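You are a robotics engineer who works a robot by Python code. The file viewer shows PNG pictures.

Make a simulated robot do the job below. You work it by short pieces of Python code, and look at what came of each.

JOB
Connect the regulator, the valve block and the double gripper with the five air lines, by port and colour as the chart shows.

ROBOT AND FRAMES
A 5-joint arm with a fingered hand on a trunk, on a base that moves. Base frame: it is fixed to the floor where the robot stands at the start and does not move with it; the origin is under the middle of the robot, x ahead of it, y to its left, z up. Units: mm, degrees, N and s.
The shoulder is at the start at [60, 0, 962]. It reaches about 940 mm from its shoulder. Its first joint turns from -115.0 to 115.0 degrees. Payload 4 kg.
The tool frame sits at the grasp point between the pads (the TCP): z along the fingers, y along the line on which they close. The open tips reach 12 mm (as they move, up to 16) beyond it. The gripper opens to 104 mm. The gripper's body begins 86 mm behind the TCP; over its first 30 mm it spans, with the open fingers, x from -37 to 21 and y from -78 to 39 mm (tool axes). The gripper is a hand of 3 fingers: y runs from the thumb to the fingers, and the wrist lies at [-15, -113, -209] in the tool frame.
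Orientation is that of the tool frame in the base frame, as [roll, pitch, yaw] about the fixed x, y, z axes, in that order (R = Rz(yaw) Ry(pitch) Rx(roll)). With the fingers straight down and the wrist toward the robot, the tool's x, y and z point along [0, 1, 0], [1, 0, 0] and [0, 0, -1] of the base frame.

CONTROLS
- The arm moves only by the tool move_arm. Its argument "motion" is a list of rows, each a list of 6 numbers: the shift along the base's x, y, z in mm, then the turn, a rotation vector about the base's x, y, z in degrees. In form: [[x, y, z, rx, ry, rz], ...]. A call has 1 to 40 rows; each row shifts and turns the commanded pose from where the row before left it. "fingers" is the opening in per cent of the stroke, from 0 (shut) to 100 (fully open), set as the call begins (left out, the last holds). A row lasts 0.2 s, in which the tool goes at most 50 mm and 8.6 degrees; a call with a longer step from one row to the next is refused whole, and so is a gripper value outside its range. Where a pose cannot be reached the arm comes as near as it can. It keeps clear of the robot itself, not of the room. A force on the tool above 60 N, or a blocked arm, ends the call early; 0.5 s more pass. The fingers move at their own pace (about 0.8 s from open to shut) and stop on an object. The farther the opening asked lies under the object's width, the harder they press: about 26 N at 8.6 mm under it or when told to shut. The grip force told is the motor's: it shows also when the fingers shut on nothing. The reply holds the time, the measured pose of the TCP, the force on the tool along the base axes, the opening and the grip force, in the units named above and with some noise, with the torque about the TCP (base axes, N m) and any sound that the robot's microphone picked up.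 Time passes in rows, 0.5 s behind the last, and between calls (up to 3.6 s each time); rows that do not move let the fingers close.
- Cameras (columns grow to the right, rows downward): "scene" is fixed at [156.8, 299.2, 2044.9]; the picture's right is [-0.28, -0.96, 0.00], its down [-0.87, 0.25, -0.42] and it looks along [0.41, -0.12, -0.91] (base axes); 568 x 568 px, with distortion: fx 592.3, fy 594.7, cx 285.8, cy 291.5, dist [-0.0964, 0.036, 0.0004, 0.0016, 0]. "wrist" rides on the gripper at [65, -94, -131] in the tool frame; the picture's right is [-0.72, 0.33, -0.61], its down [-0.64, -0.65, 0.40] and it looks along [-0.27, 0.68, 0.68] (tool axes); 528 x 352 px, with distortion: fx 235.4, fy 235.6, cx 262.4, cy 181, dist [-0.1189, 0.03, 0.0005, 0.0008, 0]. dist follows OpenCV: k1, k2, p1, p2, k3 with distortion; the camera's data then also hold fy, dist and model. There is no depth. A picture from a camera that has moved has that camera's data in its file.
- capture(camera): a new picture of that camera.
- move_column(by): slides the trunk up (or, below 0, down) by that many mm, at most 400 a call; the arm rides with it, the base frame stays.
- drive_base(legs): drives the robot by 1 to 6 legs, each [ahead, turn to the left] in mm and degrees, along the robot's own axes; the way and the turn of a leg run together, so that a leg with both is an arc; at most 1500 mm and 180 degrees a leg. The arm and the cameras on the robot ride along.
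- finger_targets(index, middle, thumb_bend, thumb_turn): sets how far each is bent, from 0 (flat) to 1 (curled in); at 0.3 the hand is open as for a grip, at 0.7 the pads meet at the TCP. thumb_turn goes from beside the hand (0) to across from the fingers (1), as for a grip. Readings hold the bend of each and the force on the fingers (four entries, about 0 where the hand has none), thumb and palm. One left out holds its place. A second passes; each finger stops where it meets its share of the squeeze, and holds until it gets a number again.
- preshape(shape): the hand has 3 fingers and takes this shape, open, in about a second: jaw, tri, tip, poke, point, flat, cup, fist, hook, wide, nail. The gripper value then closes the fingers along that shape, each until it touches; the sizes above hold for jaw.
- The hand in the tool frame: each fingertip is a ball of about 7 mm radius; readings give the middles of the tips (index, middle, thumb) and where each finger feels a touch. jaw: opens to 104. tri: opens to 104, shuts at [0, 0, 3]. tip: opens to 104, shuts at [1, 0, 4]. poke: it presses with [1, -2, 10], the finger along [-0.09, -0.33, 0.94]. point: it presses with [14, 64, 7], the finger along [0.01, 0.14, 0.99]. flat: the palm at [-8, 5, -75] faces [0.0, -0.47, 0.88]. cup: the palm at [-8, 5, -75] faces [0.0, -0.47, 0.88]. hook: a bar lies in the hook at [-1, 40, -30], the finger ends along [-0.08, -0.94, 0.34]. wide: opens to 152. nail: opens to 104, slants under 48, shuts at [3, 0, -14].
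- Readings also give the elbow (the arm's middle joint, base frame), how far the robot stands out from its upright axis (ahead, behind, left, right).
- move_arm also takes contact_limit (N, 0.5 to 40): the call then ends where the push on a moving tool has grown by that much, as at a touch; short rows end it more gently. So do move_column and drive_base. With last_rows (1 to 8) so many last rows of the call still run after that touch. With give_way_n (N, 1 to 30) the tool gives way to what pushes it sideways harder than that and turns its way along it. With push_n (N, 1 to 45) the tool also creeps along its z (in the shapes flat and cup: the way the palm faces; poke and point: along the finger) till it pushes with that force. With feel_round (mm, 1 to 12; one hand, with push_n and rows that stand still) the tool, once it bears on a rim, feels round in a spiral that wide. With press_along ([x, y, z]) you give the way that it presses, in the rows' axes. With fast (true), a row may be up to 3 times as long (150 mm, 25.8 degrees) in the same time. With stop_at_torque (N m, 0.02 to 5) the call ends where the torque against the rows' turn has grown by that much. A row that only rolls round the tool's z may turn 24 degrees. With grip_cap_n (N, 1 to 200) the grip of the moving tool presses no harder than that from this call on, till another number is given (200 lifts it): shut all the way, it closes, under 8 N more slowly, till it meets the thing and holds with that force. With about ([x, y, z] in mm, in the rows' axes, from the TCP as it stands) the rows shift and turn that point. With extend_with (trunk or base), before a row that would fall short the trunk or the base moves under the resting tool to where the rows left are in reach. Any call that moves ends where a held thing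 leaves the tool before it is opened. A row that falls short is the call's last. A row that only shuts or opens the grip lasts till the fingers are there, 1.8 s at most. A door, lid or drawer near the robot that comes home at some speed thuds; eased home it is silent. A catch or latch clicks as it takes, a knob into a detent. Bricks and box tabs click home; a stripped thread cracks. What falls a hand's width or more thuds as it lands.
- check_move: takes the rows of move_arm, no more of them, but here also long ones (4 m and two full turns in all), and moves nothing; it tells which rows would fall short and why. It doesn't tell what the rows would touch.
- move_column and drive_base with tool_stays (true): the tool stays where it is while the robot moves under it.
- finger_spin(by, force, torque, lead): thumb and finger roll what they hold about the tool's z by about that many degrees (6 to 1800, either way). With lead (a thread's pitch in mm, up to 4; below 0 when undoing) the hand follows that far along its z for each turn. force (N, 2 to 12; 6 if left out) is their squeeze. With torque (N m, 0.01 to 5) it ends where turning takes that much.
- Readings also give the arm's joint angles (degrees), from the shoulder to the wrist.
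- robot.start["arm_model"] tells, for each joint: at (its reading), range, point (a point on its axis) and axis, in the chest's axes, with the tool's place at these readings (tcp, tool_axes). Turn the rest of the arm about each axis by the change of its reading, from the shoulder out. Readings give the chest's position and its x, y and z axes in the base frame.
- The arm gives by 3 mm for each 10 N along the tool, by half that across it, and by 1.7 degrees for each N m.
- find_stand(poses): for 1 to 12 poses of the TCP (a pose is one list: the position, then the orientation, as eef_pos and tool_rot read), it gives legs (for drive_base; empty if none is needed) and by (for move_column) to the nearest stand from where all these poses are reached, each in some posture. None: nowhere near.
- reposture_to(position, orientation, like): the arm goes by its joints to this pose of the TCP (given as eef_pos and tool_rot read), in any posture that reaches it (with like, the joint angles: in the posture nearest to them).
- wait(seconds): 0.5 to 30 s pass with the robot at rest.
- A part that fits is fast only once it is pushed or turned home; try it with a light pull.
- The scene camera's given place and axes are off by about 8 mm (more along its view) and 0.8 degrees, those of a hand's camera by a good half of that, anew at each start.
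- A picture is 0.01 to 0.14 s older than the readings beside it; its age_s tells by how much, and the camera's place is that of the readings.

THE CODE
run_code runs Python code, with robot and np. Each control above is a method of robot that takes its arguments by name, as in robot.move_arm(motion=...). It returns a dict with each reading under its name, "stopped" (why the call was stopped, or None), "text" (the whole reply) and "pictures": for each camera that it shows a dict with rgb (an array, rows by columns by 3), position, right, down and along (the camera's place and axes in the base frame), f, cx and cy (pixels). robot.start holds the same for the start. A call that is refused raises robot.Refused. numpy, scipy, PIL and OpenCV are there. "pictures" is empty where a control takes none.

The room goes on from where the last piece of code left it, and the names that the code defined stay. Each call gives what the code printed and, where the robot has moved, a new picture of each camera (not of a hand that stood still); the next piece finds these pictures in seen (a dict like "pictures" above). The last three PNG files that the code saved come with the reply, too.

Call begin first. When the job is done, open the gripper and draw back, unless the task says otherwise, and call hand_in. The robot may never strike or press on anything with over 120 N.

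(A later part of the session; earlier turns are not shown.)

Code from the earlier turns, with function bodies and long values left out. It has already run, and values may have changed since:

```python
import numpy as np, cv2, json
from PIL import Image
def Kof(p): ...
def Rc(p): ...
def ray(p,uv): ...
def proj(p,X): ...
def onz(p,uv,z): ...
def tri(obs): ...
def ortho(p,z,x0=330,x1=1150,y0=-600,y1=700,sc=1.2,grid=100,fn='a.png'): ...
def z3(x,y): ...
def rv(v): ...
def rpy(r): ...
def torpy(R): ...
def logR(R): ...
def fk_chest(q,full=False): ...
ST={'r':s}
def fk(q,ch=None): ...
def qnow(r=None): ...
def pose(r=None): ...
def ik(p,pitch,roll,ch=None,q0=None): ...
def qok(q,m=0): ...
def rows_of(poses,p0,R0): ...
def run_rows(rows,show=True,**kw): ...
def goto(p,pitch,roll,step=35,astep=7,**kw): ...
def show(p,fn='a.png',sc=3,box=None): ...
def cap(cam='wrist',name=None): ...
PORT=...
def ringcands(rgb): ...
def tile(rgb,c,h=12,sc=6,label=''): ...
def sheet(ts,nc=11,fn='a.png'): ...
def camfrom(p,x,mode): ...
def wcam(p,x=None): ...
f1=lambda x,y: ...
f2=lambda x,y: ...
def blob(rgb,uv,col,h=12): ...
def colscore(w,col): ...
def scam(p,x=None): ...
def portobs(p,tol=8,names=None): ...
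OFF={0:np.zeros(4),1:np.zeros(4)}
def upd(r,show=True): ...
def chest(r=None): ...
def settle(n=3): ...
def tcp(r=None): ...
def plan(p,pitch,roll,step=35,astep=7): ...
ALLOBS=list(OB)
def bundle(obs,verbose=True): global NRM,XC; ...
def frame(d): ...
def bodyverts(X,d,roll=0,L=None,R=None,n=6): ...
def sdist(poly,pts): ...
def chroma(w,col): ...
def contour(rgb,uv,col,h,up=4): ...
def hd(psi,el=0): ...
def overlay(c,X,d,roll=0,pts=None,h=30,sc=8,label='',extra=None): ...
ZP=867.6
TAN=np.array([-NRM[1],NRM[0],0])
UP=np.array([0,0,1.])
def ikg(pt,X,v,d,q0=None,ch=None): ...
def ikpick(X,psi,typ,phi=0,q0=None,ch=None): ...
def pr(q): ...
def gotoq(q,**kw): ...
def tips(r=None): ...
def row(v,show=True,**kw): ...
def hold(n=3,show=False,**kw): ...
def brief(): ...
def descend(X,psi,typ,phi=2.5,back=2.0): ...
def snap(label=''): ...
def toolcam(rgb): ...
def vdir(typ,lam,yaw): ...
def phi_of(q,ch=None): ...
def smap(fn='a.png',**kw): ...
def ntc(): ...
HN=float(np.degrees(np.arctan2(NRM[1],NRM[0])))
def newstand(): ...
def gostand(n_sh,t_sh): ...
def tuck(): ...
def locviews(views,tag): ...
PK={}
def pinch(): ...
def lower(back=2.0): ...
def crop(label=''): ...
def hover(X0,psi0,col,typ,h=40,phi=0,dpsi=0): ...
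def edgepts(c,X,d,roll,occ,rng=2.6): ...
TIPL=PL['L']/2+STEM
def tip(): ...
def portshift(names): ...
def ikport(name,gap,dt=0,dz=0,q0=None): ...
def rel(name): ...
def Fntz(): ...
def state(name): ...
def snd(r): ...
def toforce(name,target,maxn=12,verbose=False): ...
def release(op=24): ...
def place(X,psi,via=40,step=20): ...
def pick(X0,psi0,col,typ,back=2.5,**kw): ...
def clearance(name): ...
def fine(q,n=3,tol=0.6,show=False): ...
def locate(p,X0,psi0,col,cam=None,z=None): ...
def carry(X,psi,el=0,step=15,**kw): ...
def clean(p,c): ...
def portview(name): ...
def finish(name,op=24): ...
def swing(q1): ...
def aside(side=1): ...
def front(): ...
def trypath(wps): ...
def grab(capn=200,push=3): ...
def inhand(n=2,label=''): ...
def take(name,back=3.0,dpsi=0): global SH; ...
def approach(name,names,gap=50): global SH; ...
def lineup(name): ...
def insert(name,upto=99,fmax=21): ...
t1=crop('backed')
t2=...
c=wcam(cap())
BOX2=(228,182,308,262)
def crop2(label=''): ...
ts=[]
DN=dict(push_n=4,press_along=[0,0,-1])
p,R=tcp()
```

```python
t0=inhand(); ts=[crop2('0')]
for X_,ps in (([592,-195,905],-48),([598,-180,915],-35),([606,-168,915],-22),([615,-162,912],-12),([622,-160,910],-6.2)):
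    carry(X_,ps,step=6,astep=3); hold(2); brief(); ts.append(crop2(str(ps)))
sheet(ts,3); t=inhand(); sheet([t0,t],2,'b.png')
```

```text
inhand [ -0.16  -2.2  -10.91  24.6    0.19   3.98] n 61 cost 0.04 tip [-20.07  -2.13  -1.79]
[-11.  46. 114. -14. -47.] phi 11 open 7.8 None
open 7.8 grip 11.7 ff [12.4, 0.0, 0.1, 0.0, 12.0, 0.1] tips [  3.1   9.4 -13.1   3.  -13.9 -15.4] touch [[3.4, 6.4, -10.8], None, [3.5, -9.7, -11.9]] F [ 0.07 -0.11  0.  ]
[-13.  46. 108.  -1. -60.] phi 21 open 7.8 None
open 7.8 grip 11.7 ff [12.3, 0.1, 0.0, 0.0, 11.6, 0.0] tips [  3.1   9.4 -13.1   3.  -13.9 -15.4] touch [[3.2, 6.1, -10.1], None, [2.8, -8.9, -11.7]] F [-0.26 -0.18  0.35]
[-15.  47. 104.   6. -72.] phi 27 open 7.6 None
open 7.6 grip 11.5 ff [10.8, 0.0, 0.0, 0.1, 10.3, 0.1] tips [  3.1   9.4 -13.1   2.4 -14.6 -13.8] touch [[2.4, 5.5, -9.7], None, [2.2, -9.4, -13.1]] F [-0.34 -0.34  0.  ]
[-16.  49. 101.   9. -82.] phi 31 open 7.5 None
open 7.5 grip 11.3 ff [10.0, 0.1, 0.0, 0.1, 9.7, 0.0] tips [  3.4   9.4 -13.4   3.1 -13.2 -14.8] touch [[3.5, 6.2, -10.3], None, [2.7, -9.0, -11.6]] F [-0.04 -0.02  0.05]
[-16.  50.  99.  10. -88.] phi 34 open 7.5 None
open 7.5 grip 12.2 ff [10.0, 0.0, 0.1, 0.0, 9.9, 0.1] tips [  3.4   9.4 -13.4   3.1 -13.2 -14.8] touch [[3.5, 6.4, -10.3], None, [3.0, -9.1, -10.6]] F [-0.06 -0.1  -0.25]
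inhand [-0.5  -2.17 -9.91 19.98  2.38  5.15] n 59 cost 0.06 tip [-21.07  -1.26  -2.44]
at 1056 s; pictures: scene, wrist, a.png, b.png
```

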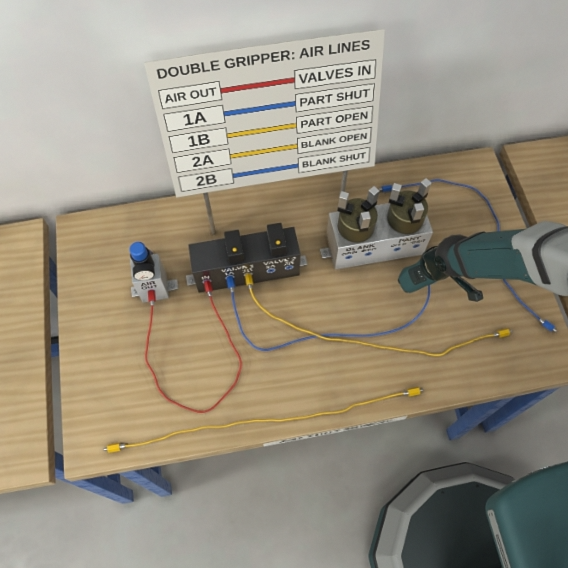

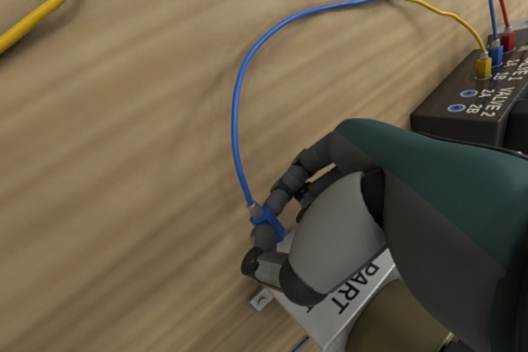

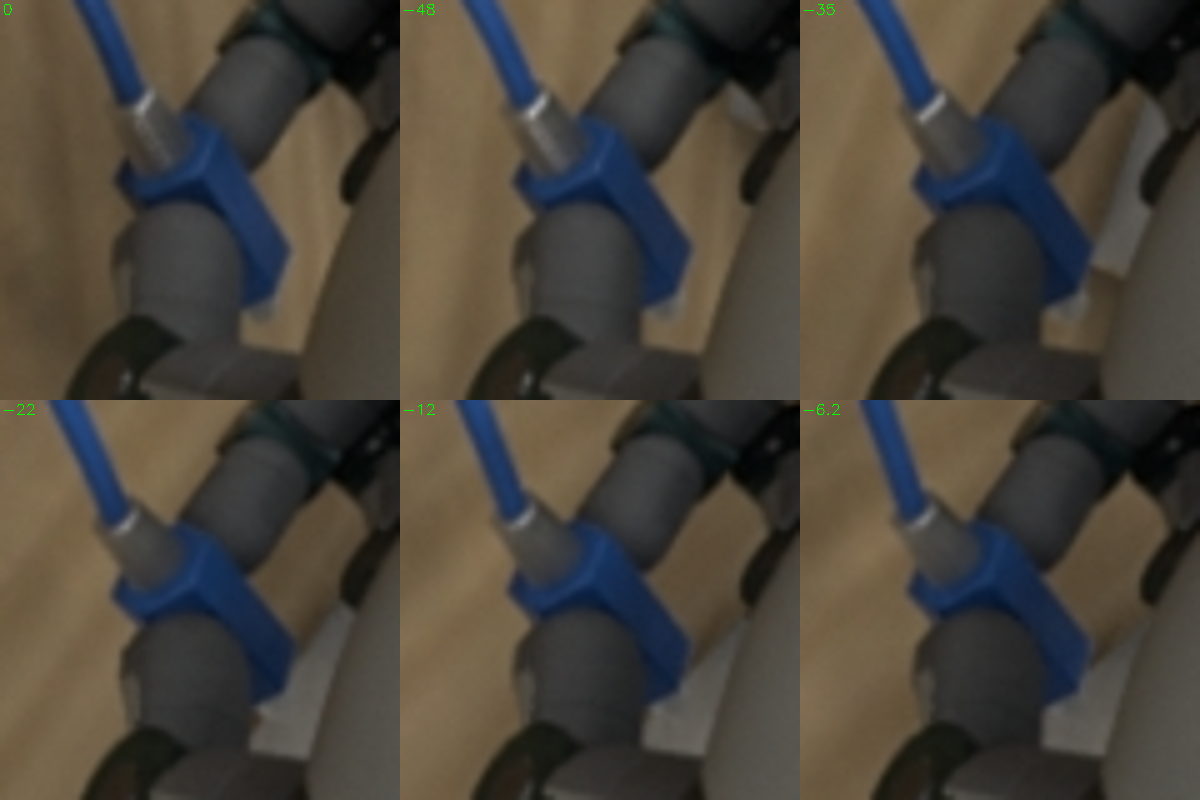

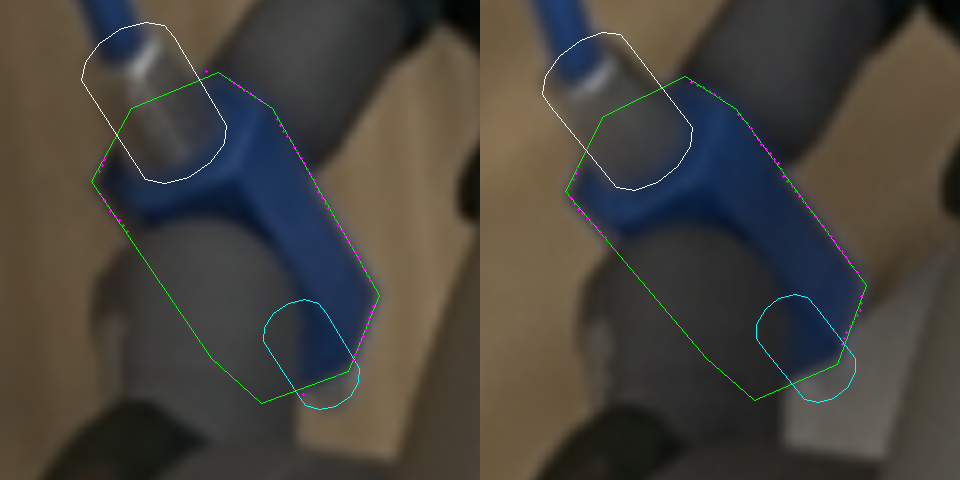

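```python
SH=np.zeros(3); sh=portshift(['g1','g2','2B','2A']); clearance('g4')
lineup('g4'); t=inhand(); state('g4')
q,e=ikport('g4',3,q0=qnow()); gotoq(q,step=3,show=False); fine(q,3,0.7); t2=portview('g4')
ok=insert('g4',upto=4.5,fmax=6.5); sheet([t,t2,portview('g4')],3)
```

```text
ports ['2B', '2A'] shift n,t,z [0.91 0.5  1.06]
g4 [-14.41  57.42  81.81  22.85 -85.  ] 2.3437877558425196e-12 phi 33.4
   cam [-117.  -23.  125.]   wrist [-69.  15. 220.]   thenar [-51.  -0.  47.]   pip [-24.  50.  -3.]   mid [-0. 22. 16.]   body [-2. 48. 69.]   body2 [ 0. 58. 30.]   body3 [ 0. 80. 48.]
fine err [-0.3  0.7  0.1]
fine err [ 0.1  0.3 -0.1]
rel [-3.95  0.18 -0.01 -0.27  0.22] F [ 0.15  0.21 -0.07] open 8.0 grip 12.0 ff [10.7, 0.0, 0.0, 0.0, 10.7, 0.0] None []
inhand [ -0.12  -2.09 -10.3   20.32   2.8    8.72] n 62 cost 0.05 tip [-20.63  -1.02  -2.7 ]
rel [-4.44  0.46 -0.08 -0.11 -0.31] F [ 0.15  0.21 -0.07] open 8.0 grip 12.0 ff [10.7, 0.0, 0.0, 0.0, 10.7, 0.0] None []
fine err [-0.  -1.3 -0.3]
[-1.3 -0.9  0.6] [-0.1  0.1 -0.2] 11 mid 0.0 palm 0.0 
[ 0.1 -1.7 -1.3] [-0.2 -0.2 -0.4] 11 mid 0.1 palm 0.0 
[ 0.4 -1.7 -1.5] [-0.4 -0.3 -1.3] 12 mid 0.0 palm 0.0 
[ 3.3  0.5 -0.3] [-2.1  0.5 -3.2] 26 mid 0.1 palm 0.0 
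[ 4.3 -0.4 -0.7] [-4.3  1.3 -3.4] 26 mid 0.0 palm 0.0 
[ 4.4  0.7 -1.6] [-5.4  0.4 -2.5] 26 mid 0.0 palm 0.0 
[ 3.6 -0.1 -2.9] [-10.    2.1  -1.8] 26 mid 0.0 palm 0.0
at 1084 s; pictures: scene, wrist, a.png
```

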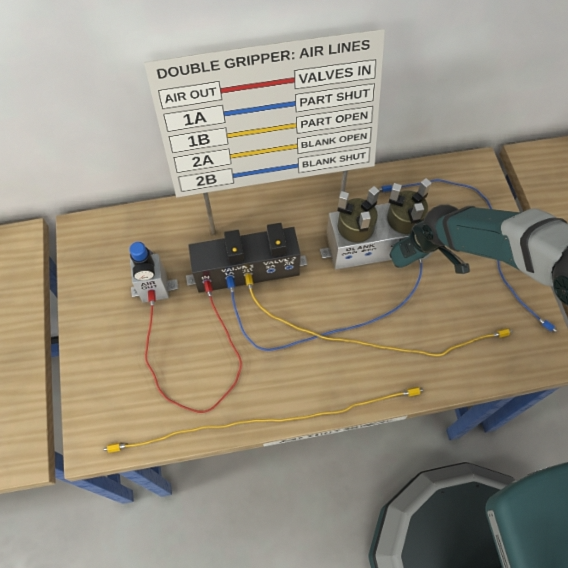

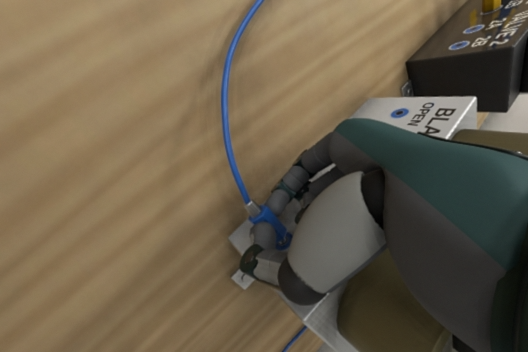

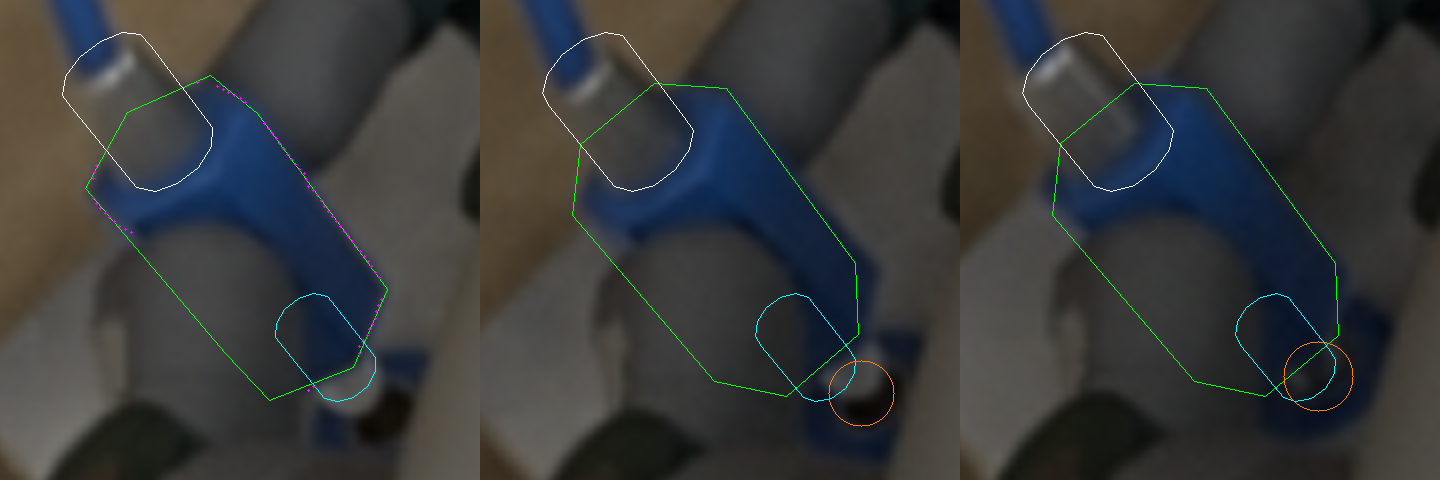

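```python
PK['t']=[]; ok=insert('g4',fmax=19); brief(); print(ST['r']['ft_torque']); sheet([portview('g4')]+PK['t'],2)
```

```text
[ 5.6  0.2 -2.4] [-13.3   1.4  -3.1] 25 mid 0.0 palm 0.0 
[ 5.1  0.  -3.8] [-13.8  -0.2  -0.6] 26 mid 0.0 palm 0.0 
[ 8.6  0.5 -4.1] [-16.    0.4  -1.3] 26 mid 0.0 palm 0.1 
[ 9.2 -0.3 -4. ] [-17.7   0.9   0.2] 26 mid 0.0 palm 0.1 
[10.3  0.2 -4. ] [-21.3   2.2  -3.7] 26 mid 0.8 palm 0.0 
open 8.0 grip 26.2 ff [28.0, 0.8, 0.0, 0.0, 24.6, 0.0] tips [  4.9  10.8 -13.9   6.3 -13.6 -15.2] touch [[2.9, 4.6, -9.6], [-18.4, 23.6, -28.1], [4.4, -8.9, -9.6]] F [-20.97   4.44  -3.71]
[-0.05, -0.17, 0.11]
at 1091 s; pictures: scene, wrist, a.png
```

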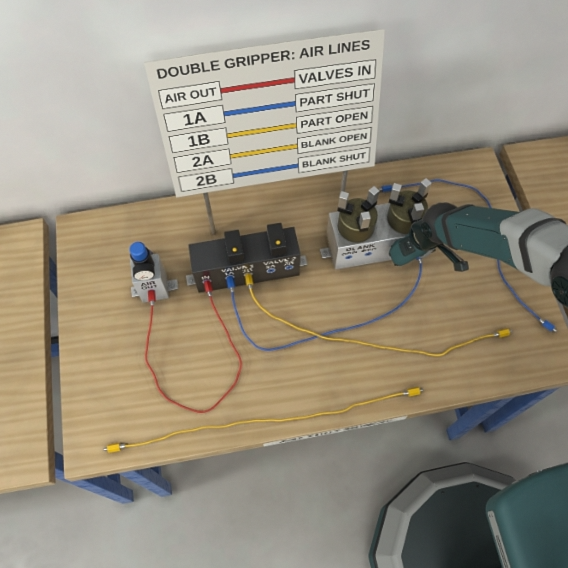

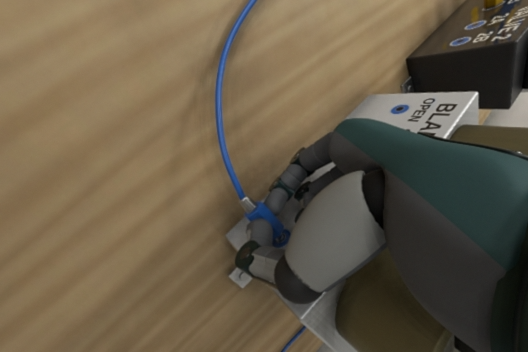

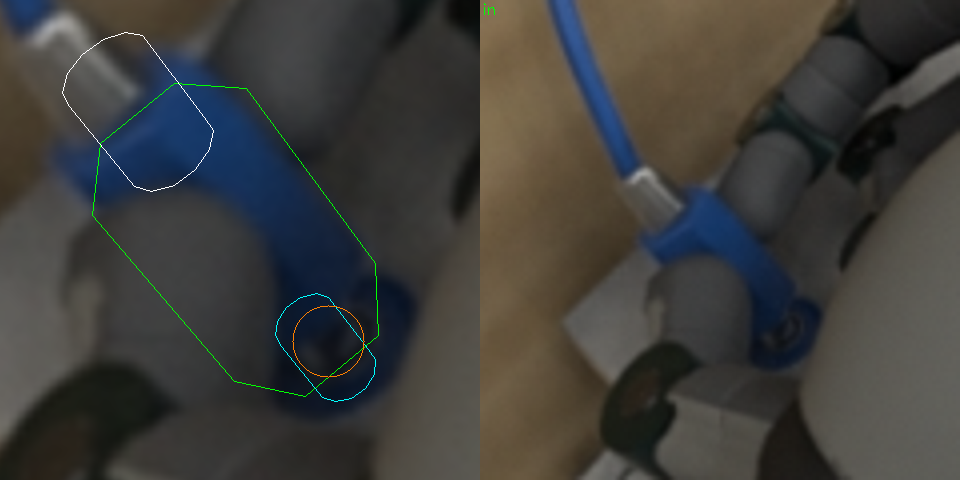

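```python
def axoff(name,pt=None):
    p,R=tcp(); w=p+R@(np.array([3.2,-2,-12.]) if pt is None else pt)-PORT[name]; return np.array([w@NRM,w@TAN,w[2]])
print('pinch vs axis',axoff('g4'))
for i in range(6):
    if Fntz()[0]>-9: break
    run_rows([list(-NRM*1.0)+[0,0,0]]*2,show=False); snd(hold(3)); print(axoff('g4'),Fntz())
ts=[crop2('eased')]
for i in range(5):
    e=axoff('g4'); d=-np.clip(e[1:]*0.6,-1.5,1.5)
    if np.linalg.norm(e[1:])<0.7: break
    snd(run_rows([list(TAN*d[0]/2+UP*d[1]/2)+[0,0,0]]*2,show=False)); snd(hold(3)); print(axoff('g4'),Fntz())
ts.append(crop2('centred')); brief(); sheet(ts,2)
```

```text
pinch vs axis [-15.31   0.59  -3.67]
[-15.35   0.32  -3.34] [-16.17   1.92  -4.04]
[-15.37   0.45  -3.81] [-13.     3.26  -2.38]
[-16.62  -0.26  -2.04] [-9.74  2.21 -2.15]
[-16.83  -0.44  -1.99] [-6.31  0.68 -0.5 ]
[-16.96   0.43  -0.68] [-5.23 -1.64 -3.78]
[-17.91   0.6   -1.87] [-6.84  0.57 -3.23]
[-17.88  -0.51  -2.55] [-7.05  2.06 -7.21]
[-18.17  -0.77  -2.76] [-6.47  0.68 -9.28]
[-18.3   -0.59  -0.89] [ -8.21   1.91 -11.07]
open 6.7 grip 25.7 ff [33.9, 0.1, 0.0, 0.0, 24.5, 0.0] tips [  3.   10.8 -12.4   6.5 -12.7 -15.4] touch [[0.8, 5.9, -9.3], None, [4.5, -8.7, -9.8]] F [ -7.96   2.78 -11.07]
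at 1103 s; pictures: scene, wrist, a.png
```

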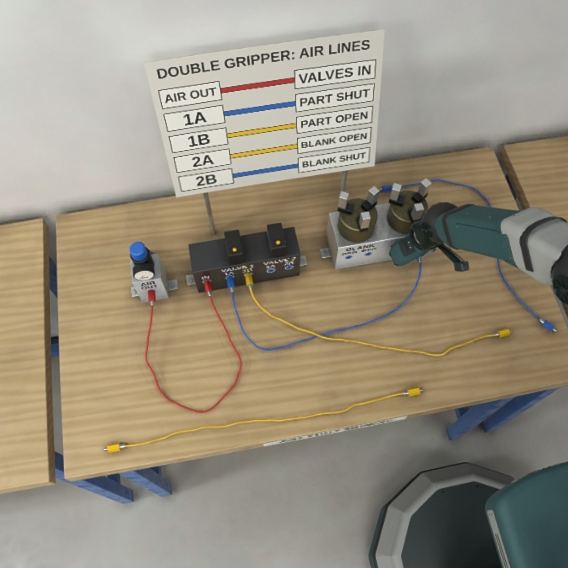

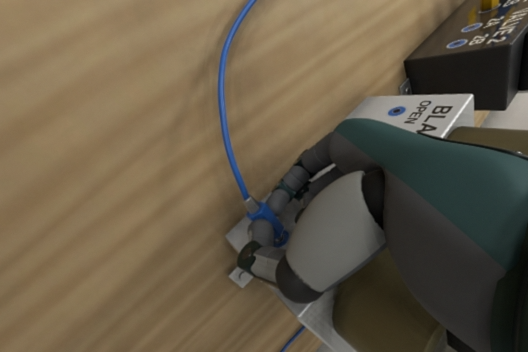

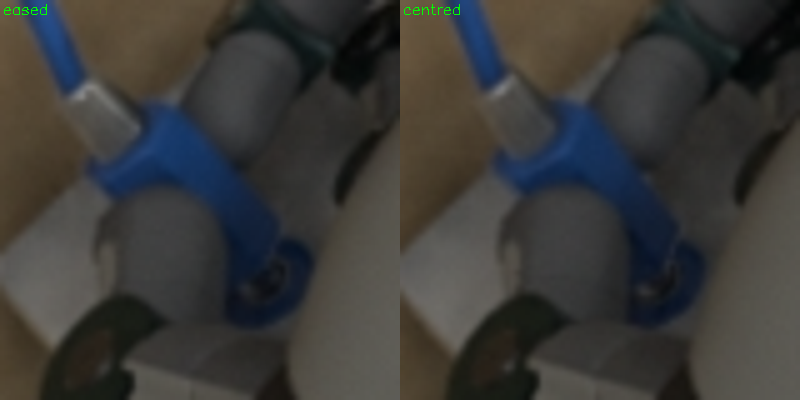

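```python
def nullside(name,Fn=-4,n=8):
    for i in range(n):
        F=Fntz()
        if np.linalg.norm(F[1:])<1.2 and abs(F[0]-Fn)<2: break
        d=np.clip((F-[Fn,0,0])*0.28,-1.6,1.6)
        snd(run_rows([list((NRM*d[0]+TAN*d[1]+UP*d[2])/2)+[0,0,0]]*2,show=False)); snd(hold(3))
    print('axoff',axoff(name),Fntz())
nullside('g4'); settle(); brief()
p=cap(); p['rgb']=np.mean([cap()['rgb'] for i in range(4)],0).round().astype(np.uint8); c=wcam(p); print([(o[0],o[2]) for o in portobs(p)])
g=dict(c); g['rgb']=np.clip(p['rgb']*1.7,0,255).astype(np.uint8)
ts=[]
for dep,el in ((10,0),(6,0),(6,8)):
    d=hd(HN,el); X=PORT['g4']+d*(dep-TIPL); ts.append(overlay(g,X,d,0,None,32,8,'dep %d el %d'%(dep,el),extra=[(PORT['g4'],3)]))
sheet(ts,3)
```

```text
axoff [-18.41   0.24  -3.52] [-4.77 -0.1  -0.15]
open 7.3 grip 26.8 ff [23.3, 0.1, 0.1, 0.0, 24.7, 0.0] tips [  4.67   8.83 -14.33   5.5  -14.8  -14.9 ] touch [[3.8, 5.4, -10.4], None, [3.8, -9.9, -8.8]] F [-3.54  0.25  0.4 ]
[('2A', array([ 5.42, -1.08])), ('2B', array([0.1 , 0.88])), ('g1', array([-0.14,  1.24]))]
at 1114 s; pictures: scene, wrist, a.png
```

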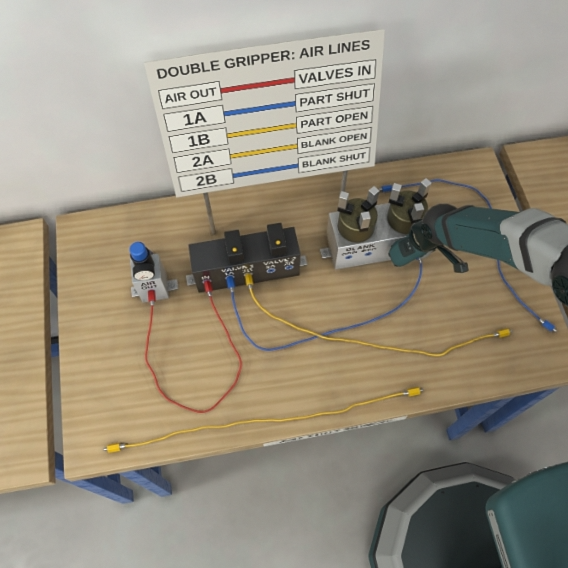

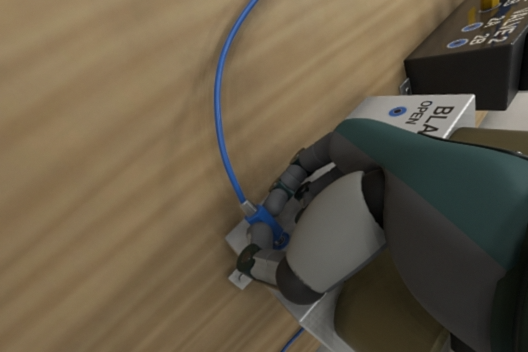

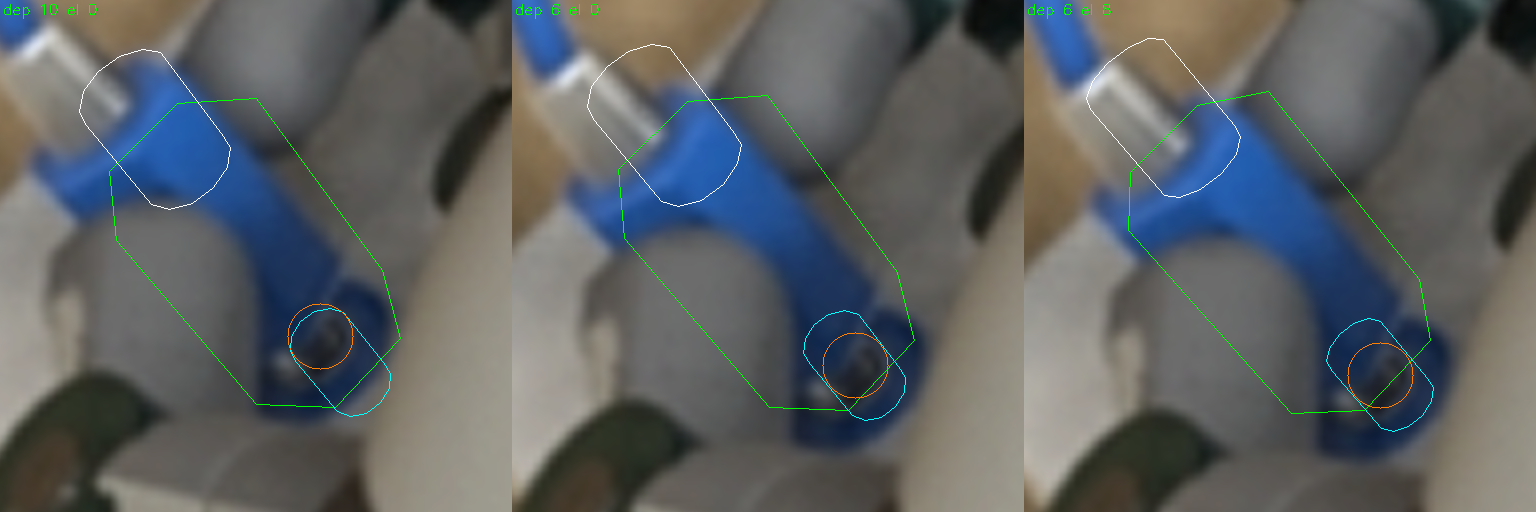

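```python
PT=np.array([3.8,-2.2,-10.3])
def seatview(name,dep=6,label=''):
    p=cap(); c=wcam(p); g=dict(c); g['rgb']=np.clip(p['rgb']*1.6,0,255).astype(np.uint8); X=PORT[name]+NRM*(dep-TIPL)
    return overlay(g,X,NRM,0,None,30,7,label,extra=[(PORT[name],3)])
hold(4,fingers=0,grip_cap_n=9); brief(); print(axoff('g4',PT),Fntz()); ts=[seatview('g4',4,'cap9')]
for i in range(8):
    e=axoff('g4',PT); F=Fntz(); d=-np.clip(e[1:]*0.5,-1.2,1.2); dn=np.clip((F[0]+5)*0.25,-1,1)
    if np.linalg.norm(e[1:])<0.8 or abs(F[2])>6: break
    snd(run_rows([list(NRM*dn/2+TAN*d[0]/2+UP*d[1]/2)+[0,0,0]]*2,show=False)); snd(hold(3)); print(axoff('g4',PT),Fntz(),ST['r']['gripper_force'],ST['r']['opening'])
    if i==3: ts.append(seatview('g4',4,'mid'))
ts.append(seatview('g4',4,'end')); brief(); sheet(ts,3)
```

```text
open 7.7 grip 10.1 ff [12.2, 0.1, 0.1, 0.1, 12.8, 0.0] tips [  4.2  10.1 -13.8   6.2 -14.2 -13.4] touch [[1.8, 5.0, -9.2], None, [5.2, -10.0, -9.7]] F [-2.96  0.6   0.53]
[-17.84  -0.79  -4.6 ] [-3.01  0.28  0.53]
[-17.91  -0.87  -4.56] [-2.87 -0.71  0.17] 9.1 7.8
[-17.35   0.46  -3.64] [-4.82 -1.55 -1.23] 9.0 7.7
[-17.63   0.53  -2.78] [-3.44  0.42 -3.46] 9.3 7.8
[-16.99  -0.32  -1.26] [-4.98  1.1  -3.36] 9.1 8.0
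[-18.18  -0.84  -1.81] [-3.39  0.56 -3.92] 9.2 8.0
[-17.4    0.65  -0.8 ] [-5.2   1.13 -4.29] 9.2 8.0
[-16.25  -0.15   0.1 ] [-4.76  0.66 -3.9 ] 8.4 8.4
open 8.4 grip 8.4 ff [13.1, 0.0, 0.0, 0.1, 9.5, 0.1] tips [  4.4  10.8 -13.    5.7 -13.6 -15. ] touch [[0.7, 6.1, -9.1], None, [3.8, -9.3, -8.0]] F [-4.66  1.17 -3.9 ]
at 1124 s; pictures: scene, wrist, a.png
```

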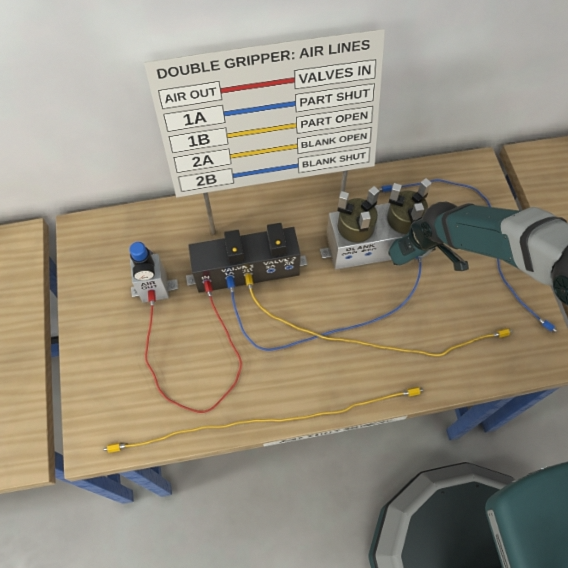

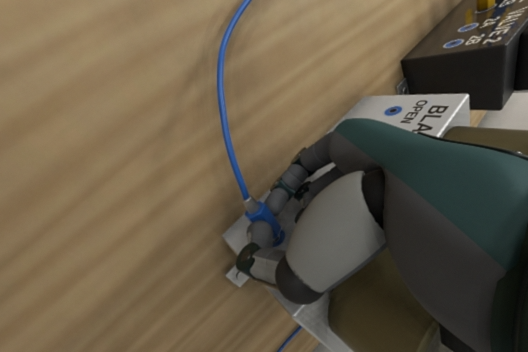

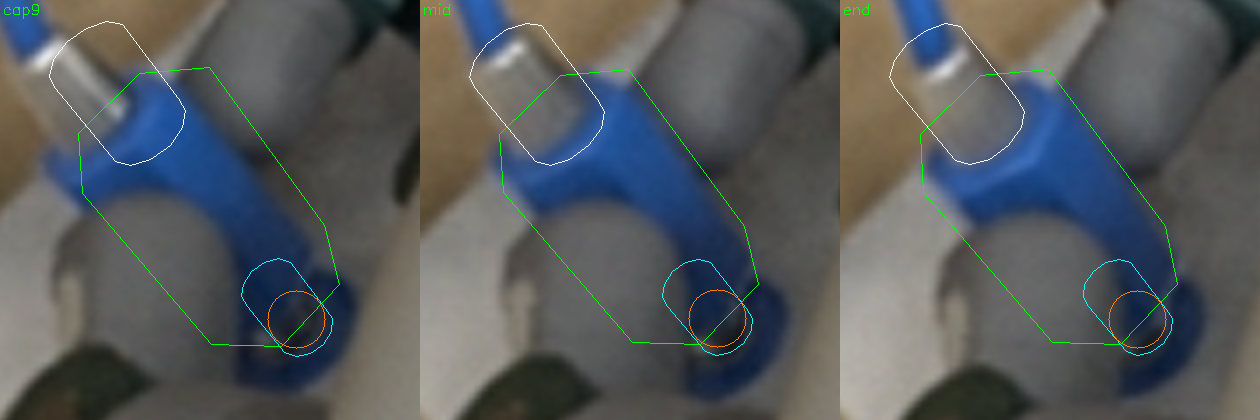

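```python
def leanto(name,l0,l1,y0,y1,Fn=-5,n=6):
    nn=axoff(name,PT)[0]
    for s_ in np.linspace(0,1,n+1)[1:]:
        v=vdir(PK['typ'],l0+(l1-l0)*s_,y0+(y1-y0)*s_); e=axoff(name,PT); F=Fntz()
        X=PORT[name]+NRM*(e[0]+np.clip((F[0]-Fn)*0.25,-1,1))+TAN*(e[1]*0.4)+UP*(e[2]*0.4-0.3)
        q,er=ikg(PT,X,v,NRM,qnow()); assert er<0.5
        snd(gotoq(q,step=2,astep=1.5,show=False)); snd(hold(3)); print(axoff(name,PT),Fntz(),ST['r']['gripper_force'],ST['r']['opening'])
        if ST['r']['opening']<4 or np.linalg.norm(Fntz()[1:])>8: print('STOP'); break
    PK['vt']=v
ts=[]
leanto('g4',20.3,26,2.8,0,n=3); ts.append(seatview('g4',5,'26')); brief()
if ST['r']['opening']>5: leanto('g4',26,32,0,0,n=3); ts.append(seatview('g4',5,'32')); brief()
sheet(ts,2)
```

```text
[-16.33   0.95   0.28] [-2.96 -1.51 -2.48] 8.8 8.4
[-16.11  -0.55  -0.21] [-4.93  0.12 -3.52] 9.1 8.5
[-16.01  -0.22  -0.71] [-4.86 -1.1  -3.44] 8.7 8.5
open 8.5 grip 8.7 ff [11.8, 0.0, 0.0, 0.1, 10.2, 0.0] tips [  4.4  10.8 -13.    6.6 -13.8 -14.3] touch [[2.4, 6.6, -9.2], None, [4.4, -9.2, -9.7]] F [-4.95 -0.57 -3.44]
[-15.74  -0.63  -0.54] [-3.26 -2.23 -3.46] 8.8 8.5
[-15.6    0.28  -0.57] [-5.15 -1.62 -3.44] 8.6 8.6
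[-15.4    0.11  -0.72] [-3.24 -0.19 -4.42] 9.1 8.6
open 8.6 grip 9.1 ff [12.1, 0.0, 0.0, 0.0, 11.1, 0.0] tips [  4.1  10.4 -14.1   5.5 -15.3 -13.9] touch [[1.2, 5.4, -9.7], None, [4.9, -9.2, -8.8]] F [-3.24  0.16 -4.42]
at 1132 s; pictures: scene, wrist, a.png
```

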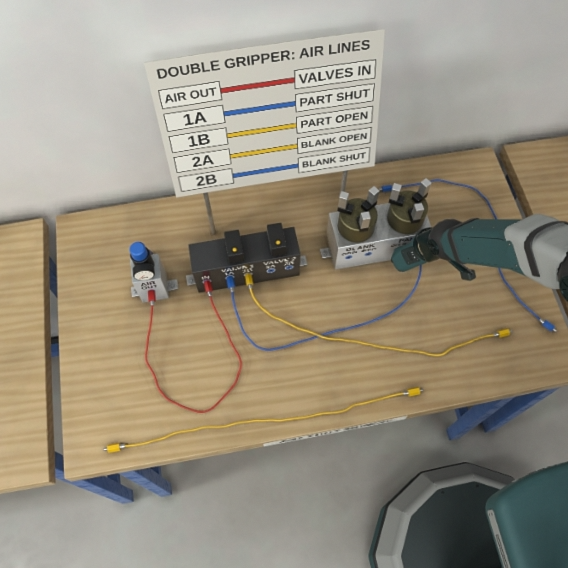

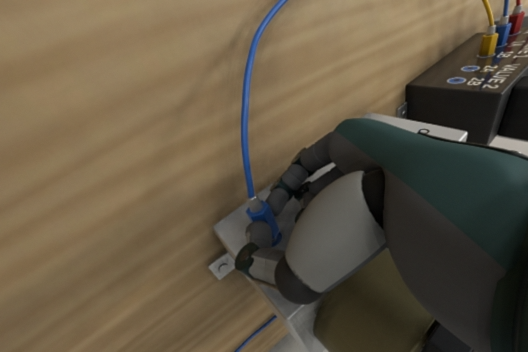

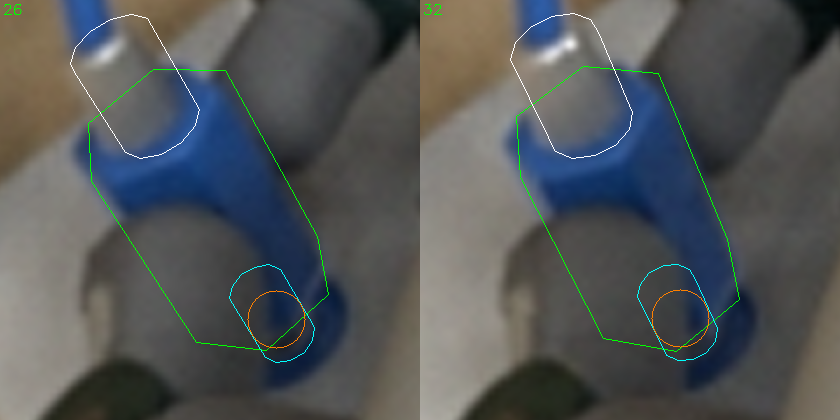

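```python
import inspect
def pushin(name,nsteps=8,fmax=18,cap_=None,dstep=1.5,zoff=-0.5):
    snapped=False
    for i in range(nsteps):
        e=axoff(name,PT); lat=-0.3*np.clip(e[1:3]-[0,zoff],-1.5,1.5)
        kw={} if cap_ is None or i>0 else dict(grip_cap_n=cap_)
        r=run_rows([list(NRM*dstep/2+TAN*lat[0]/2+UP*lat[1]/2)+[0,0,0]]*2,show=False,**kw); r2=hold(3)
        if 'snap' in r['text'] or 'snap' in r2['text']: snapped=True; print('SNAP')
        F=Fntz(); ff=r2['finger forces']; print(axoff(name,PT).round(1),F.round(1),'grip %.0f open %.1f'%(ST['r']['gripper_force'],ST['r']['opening']),'ff',ff,r['stopped'] or '')
        if ST['r']['opening']<4: print('LOST'); break
        if snapped and -F[0]>13: break
        if -F[0]>fmax or np.linalg.norm(F[1:])>10: break
    return snapped
hold(3); print(axoff('g4',PT),Fntz())
t0=seatview('g4',5,'before')
sn=pushin('g4',4,fmax=14,cap_=14)
t1=seatview('g4',8,'after')
sheet([t0,t1])
```

```text
[-15.39   0.04  -0.72] [-3.54 -0.28 -4.3 ]
[-15.8   0.2  -1.2] [-6.7 -0.4 -4.6] grip 14 open 8.5 ff [14.5, 0.0, 0.1, 0.0, 14.5, 0.0] 
[-14.8   0.4  -1.4] [-8.9 -0.  -4.3] grip 14 open 9.0 ff [14.4, 0.0, 0.0, 0.1, 14.8, 0.0] 
[-14.1   0.6  -0. ] [-9.5  0.3 -4.5] grip 14 open 9.0 ff [14.8, 0.1, 0.0, 0.0, 14.9, 0.1] 
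[-13.8   1.2  -0. ] [-10.2   0.6  -3.1] grip 14 open 9.3 ff [15.1, 0.0, 0.0, 0.0, 15.8, 0.0]
at 1138 s; pictures: scene, wrist
```

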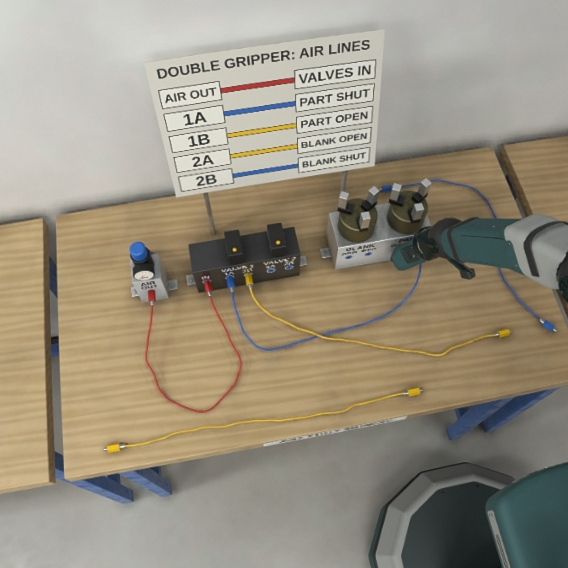

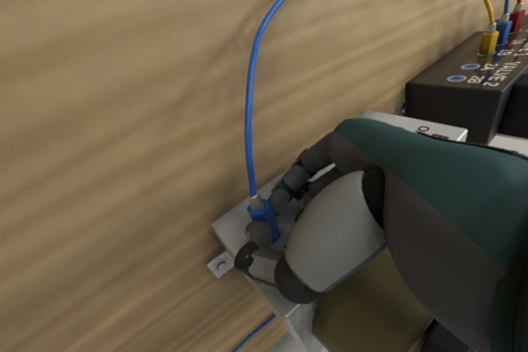

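```python
sn=pushin('g4',4,fmax=17,cap_=18)
t2=seatview('g4',8,'after')
show(sheet([t0,t1,t2])) if False else None
from PIL import Image
Image.fromarray(np.hstack([t0,t1,t2])).save('sv.png')
```

```text
[-12.8   1.3   0.2] [-12.7   0.2  -2.9] grip 18 open 8.9 ff [16.9, 0.1, 0.0, 0.0, 18.4, 0.0] 
[-10.8   0.6  -0.1] [-11.5   0.1  -3.4] grip 18 open 8.3 ff [17.0, 0.0, 0.0, 0.0, 18.8, 0.1] 
SNAP
[-9.1  0.2  0.4] [-11.3   1.7  -3.6] grip 17 open 8.3 ff [18.2, 1.6, 0.1, 0.1, 18.7, 0.0] 
[-9.7 -0.1 -0.2] [-13.9   0.4  -3.2] grip 18 open 8.2 ff [18.4, 2.5, 0.0, 0.2, 19.5, 0.2] 
at 1143 s; pictures: scene, wrist, sv.png
```

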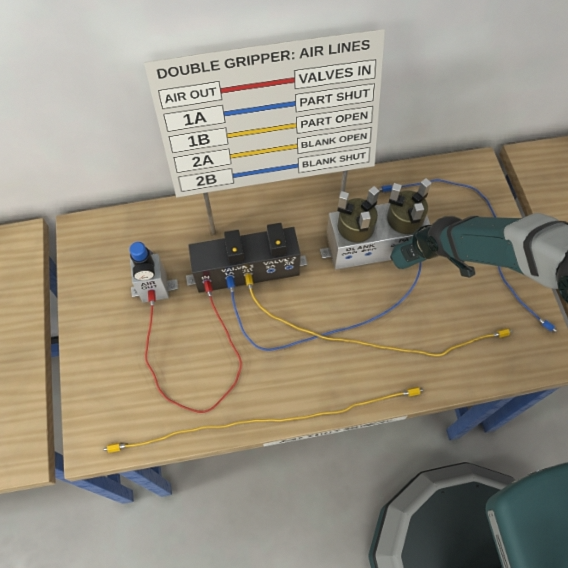

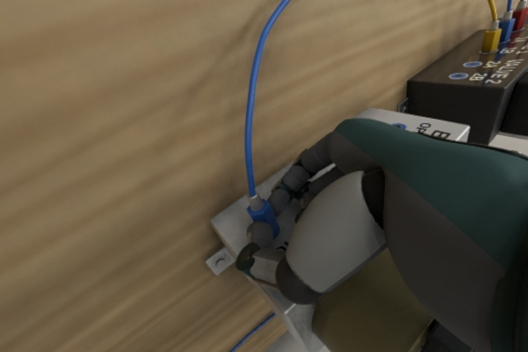

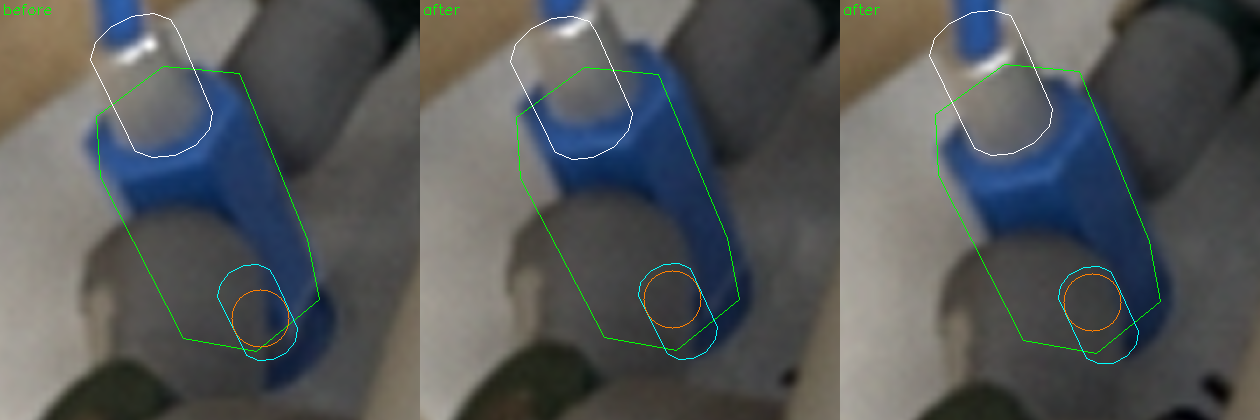

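```python
def toF(name,target,maxn=12):
    for i in range(maxn):
        F=Fntz(); e=target-F[0]
        if abs(e)<1.0: break
        d=-np.clip(e*0.4,-2.5,2.5); lat=np.clip(F[1:]*0.2,-0.5,0.5)
        snd(run_rows([list(NRM*d/2+TAN*lat[0]/2+UP*lat[1]/2)+[0,0,0]]*2,show=False)); snd(hold(3))
        print(axoff(name,PT).round(1),Fntz().round(1),'open %.1f'%ST['r']['opening'])
        if axoff(name,PT)[0]<-24: print('came out?'); break
toF('g4',4.0); t3=seatview('g4',10,'pull')
Image.fromarray(np.hstack([t2,t3])).save('sv.png')
```

```text
[-9.8  0.7  0. ] [-9.7 -1.3 -1.5] open 8.2
[-9.9 -0.3  0.4] [-4.8 -0.1 -2.1] open 8.2
[-11.2  -2.6  -2.6] [-1.7 -0.2 -0.6] open 8.2
[-10.4  -2.6  -1.4] [ 3.5 -2.7  1.2] open 7.2
at 1149 s; pictures: scene, wrist, sv.png
```

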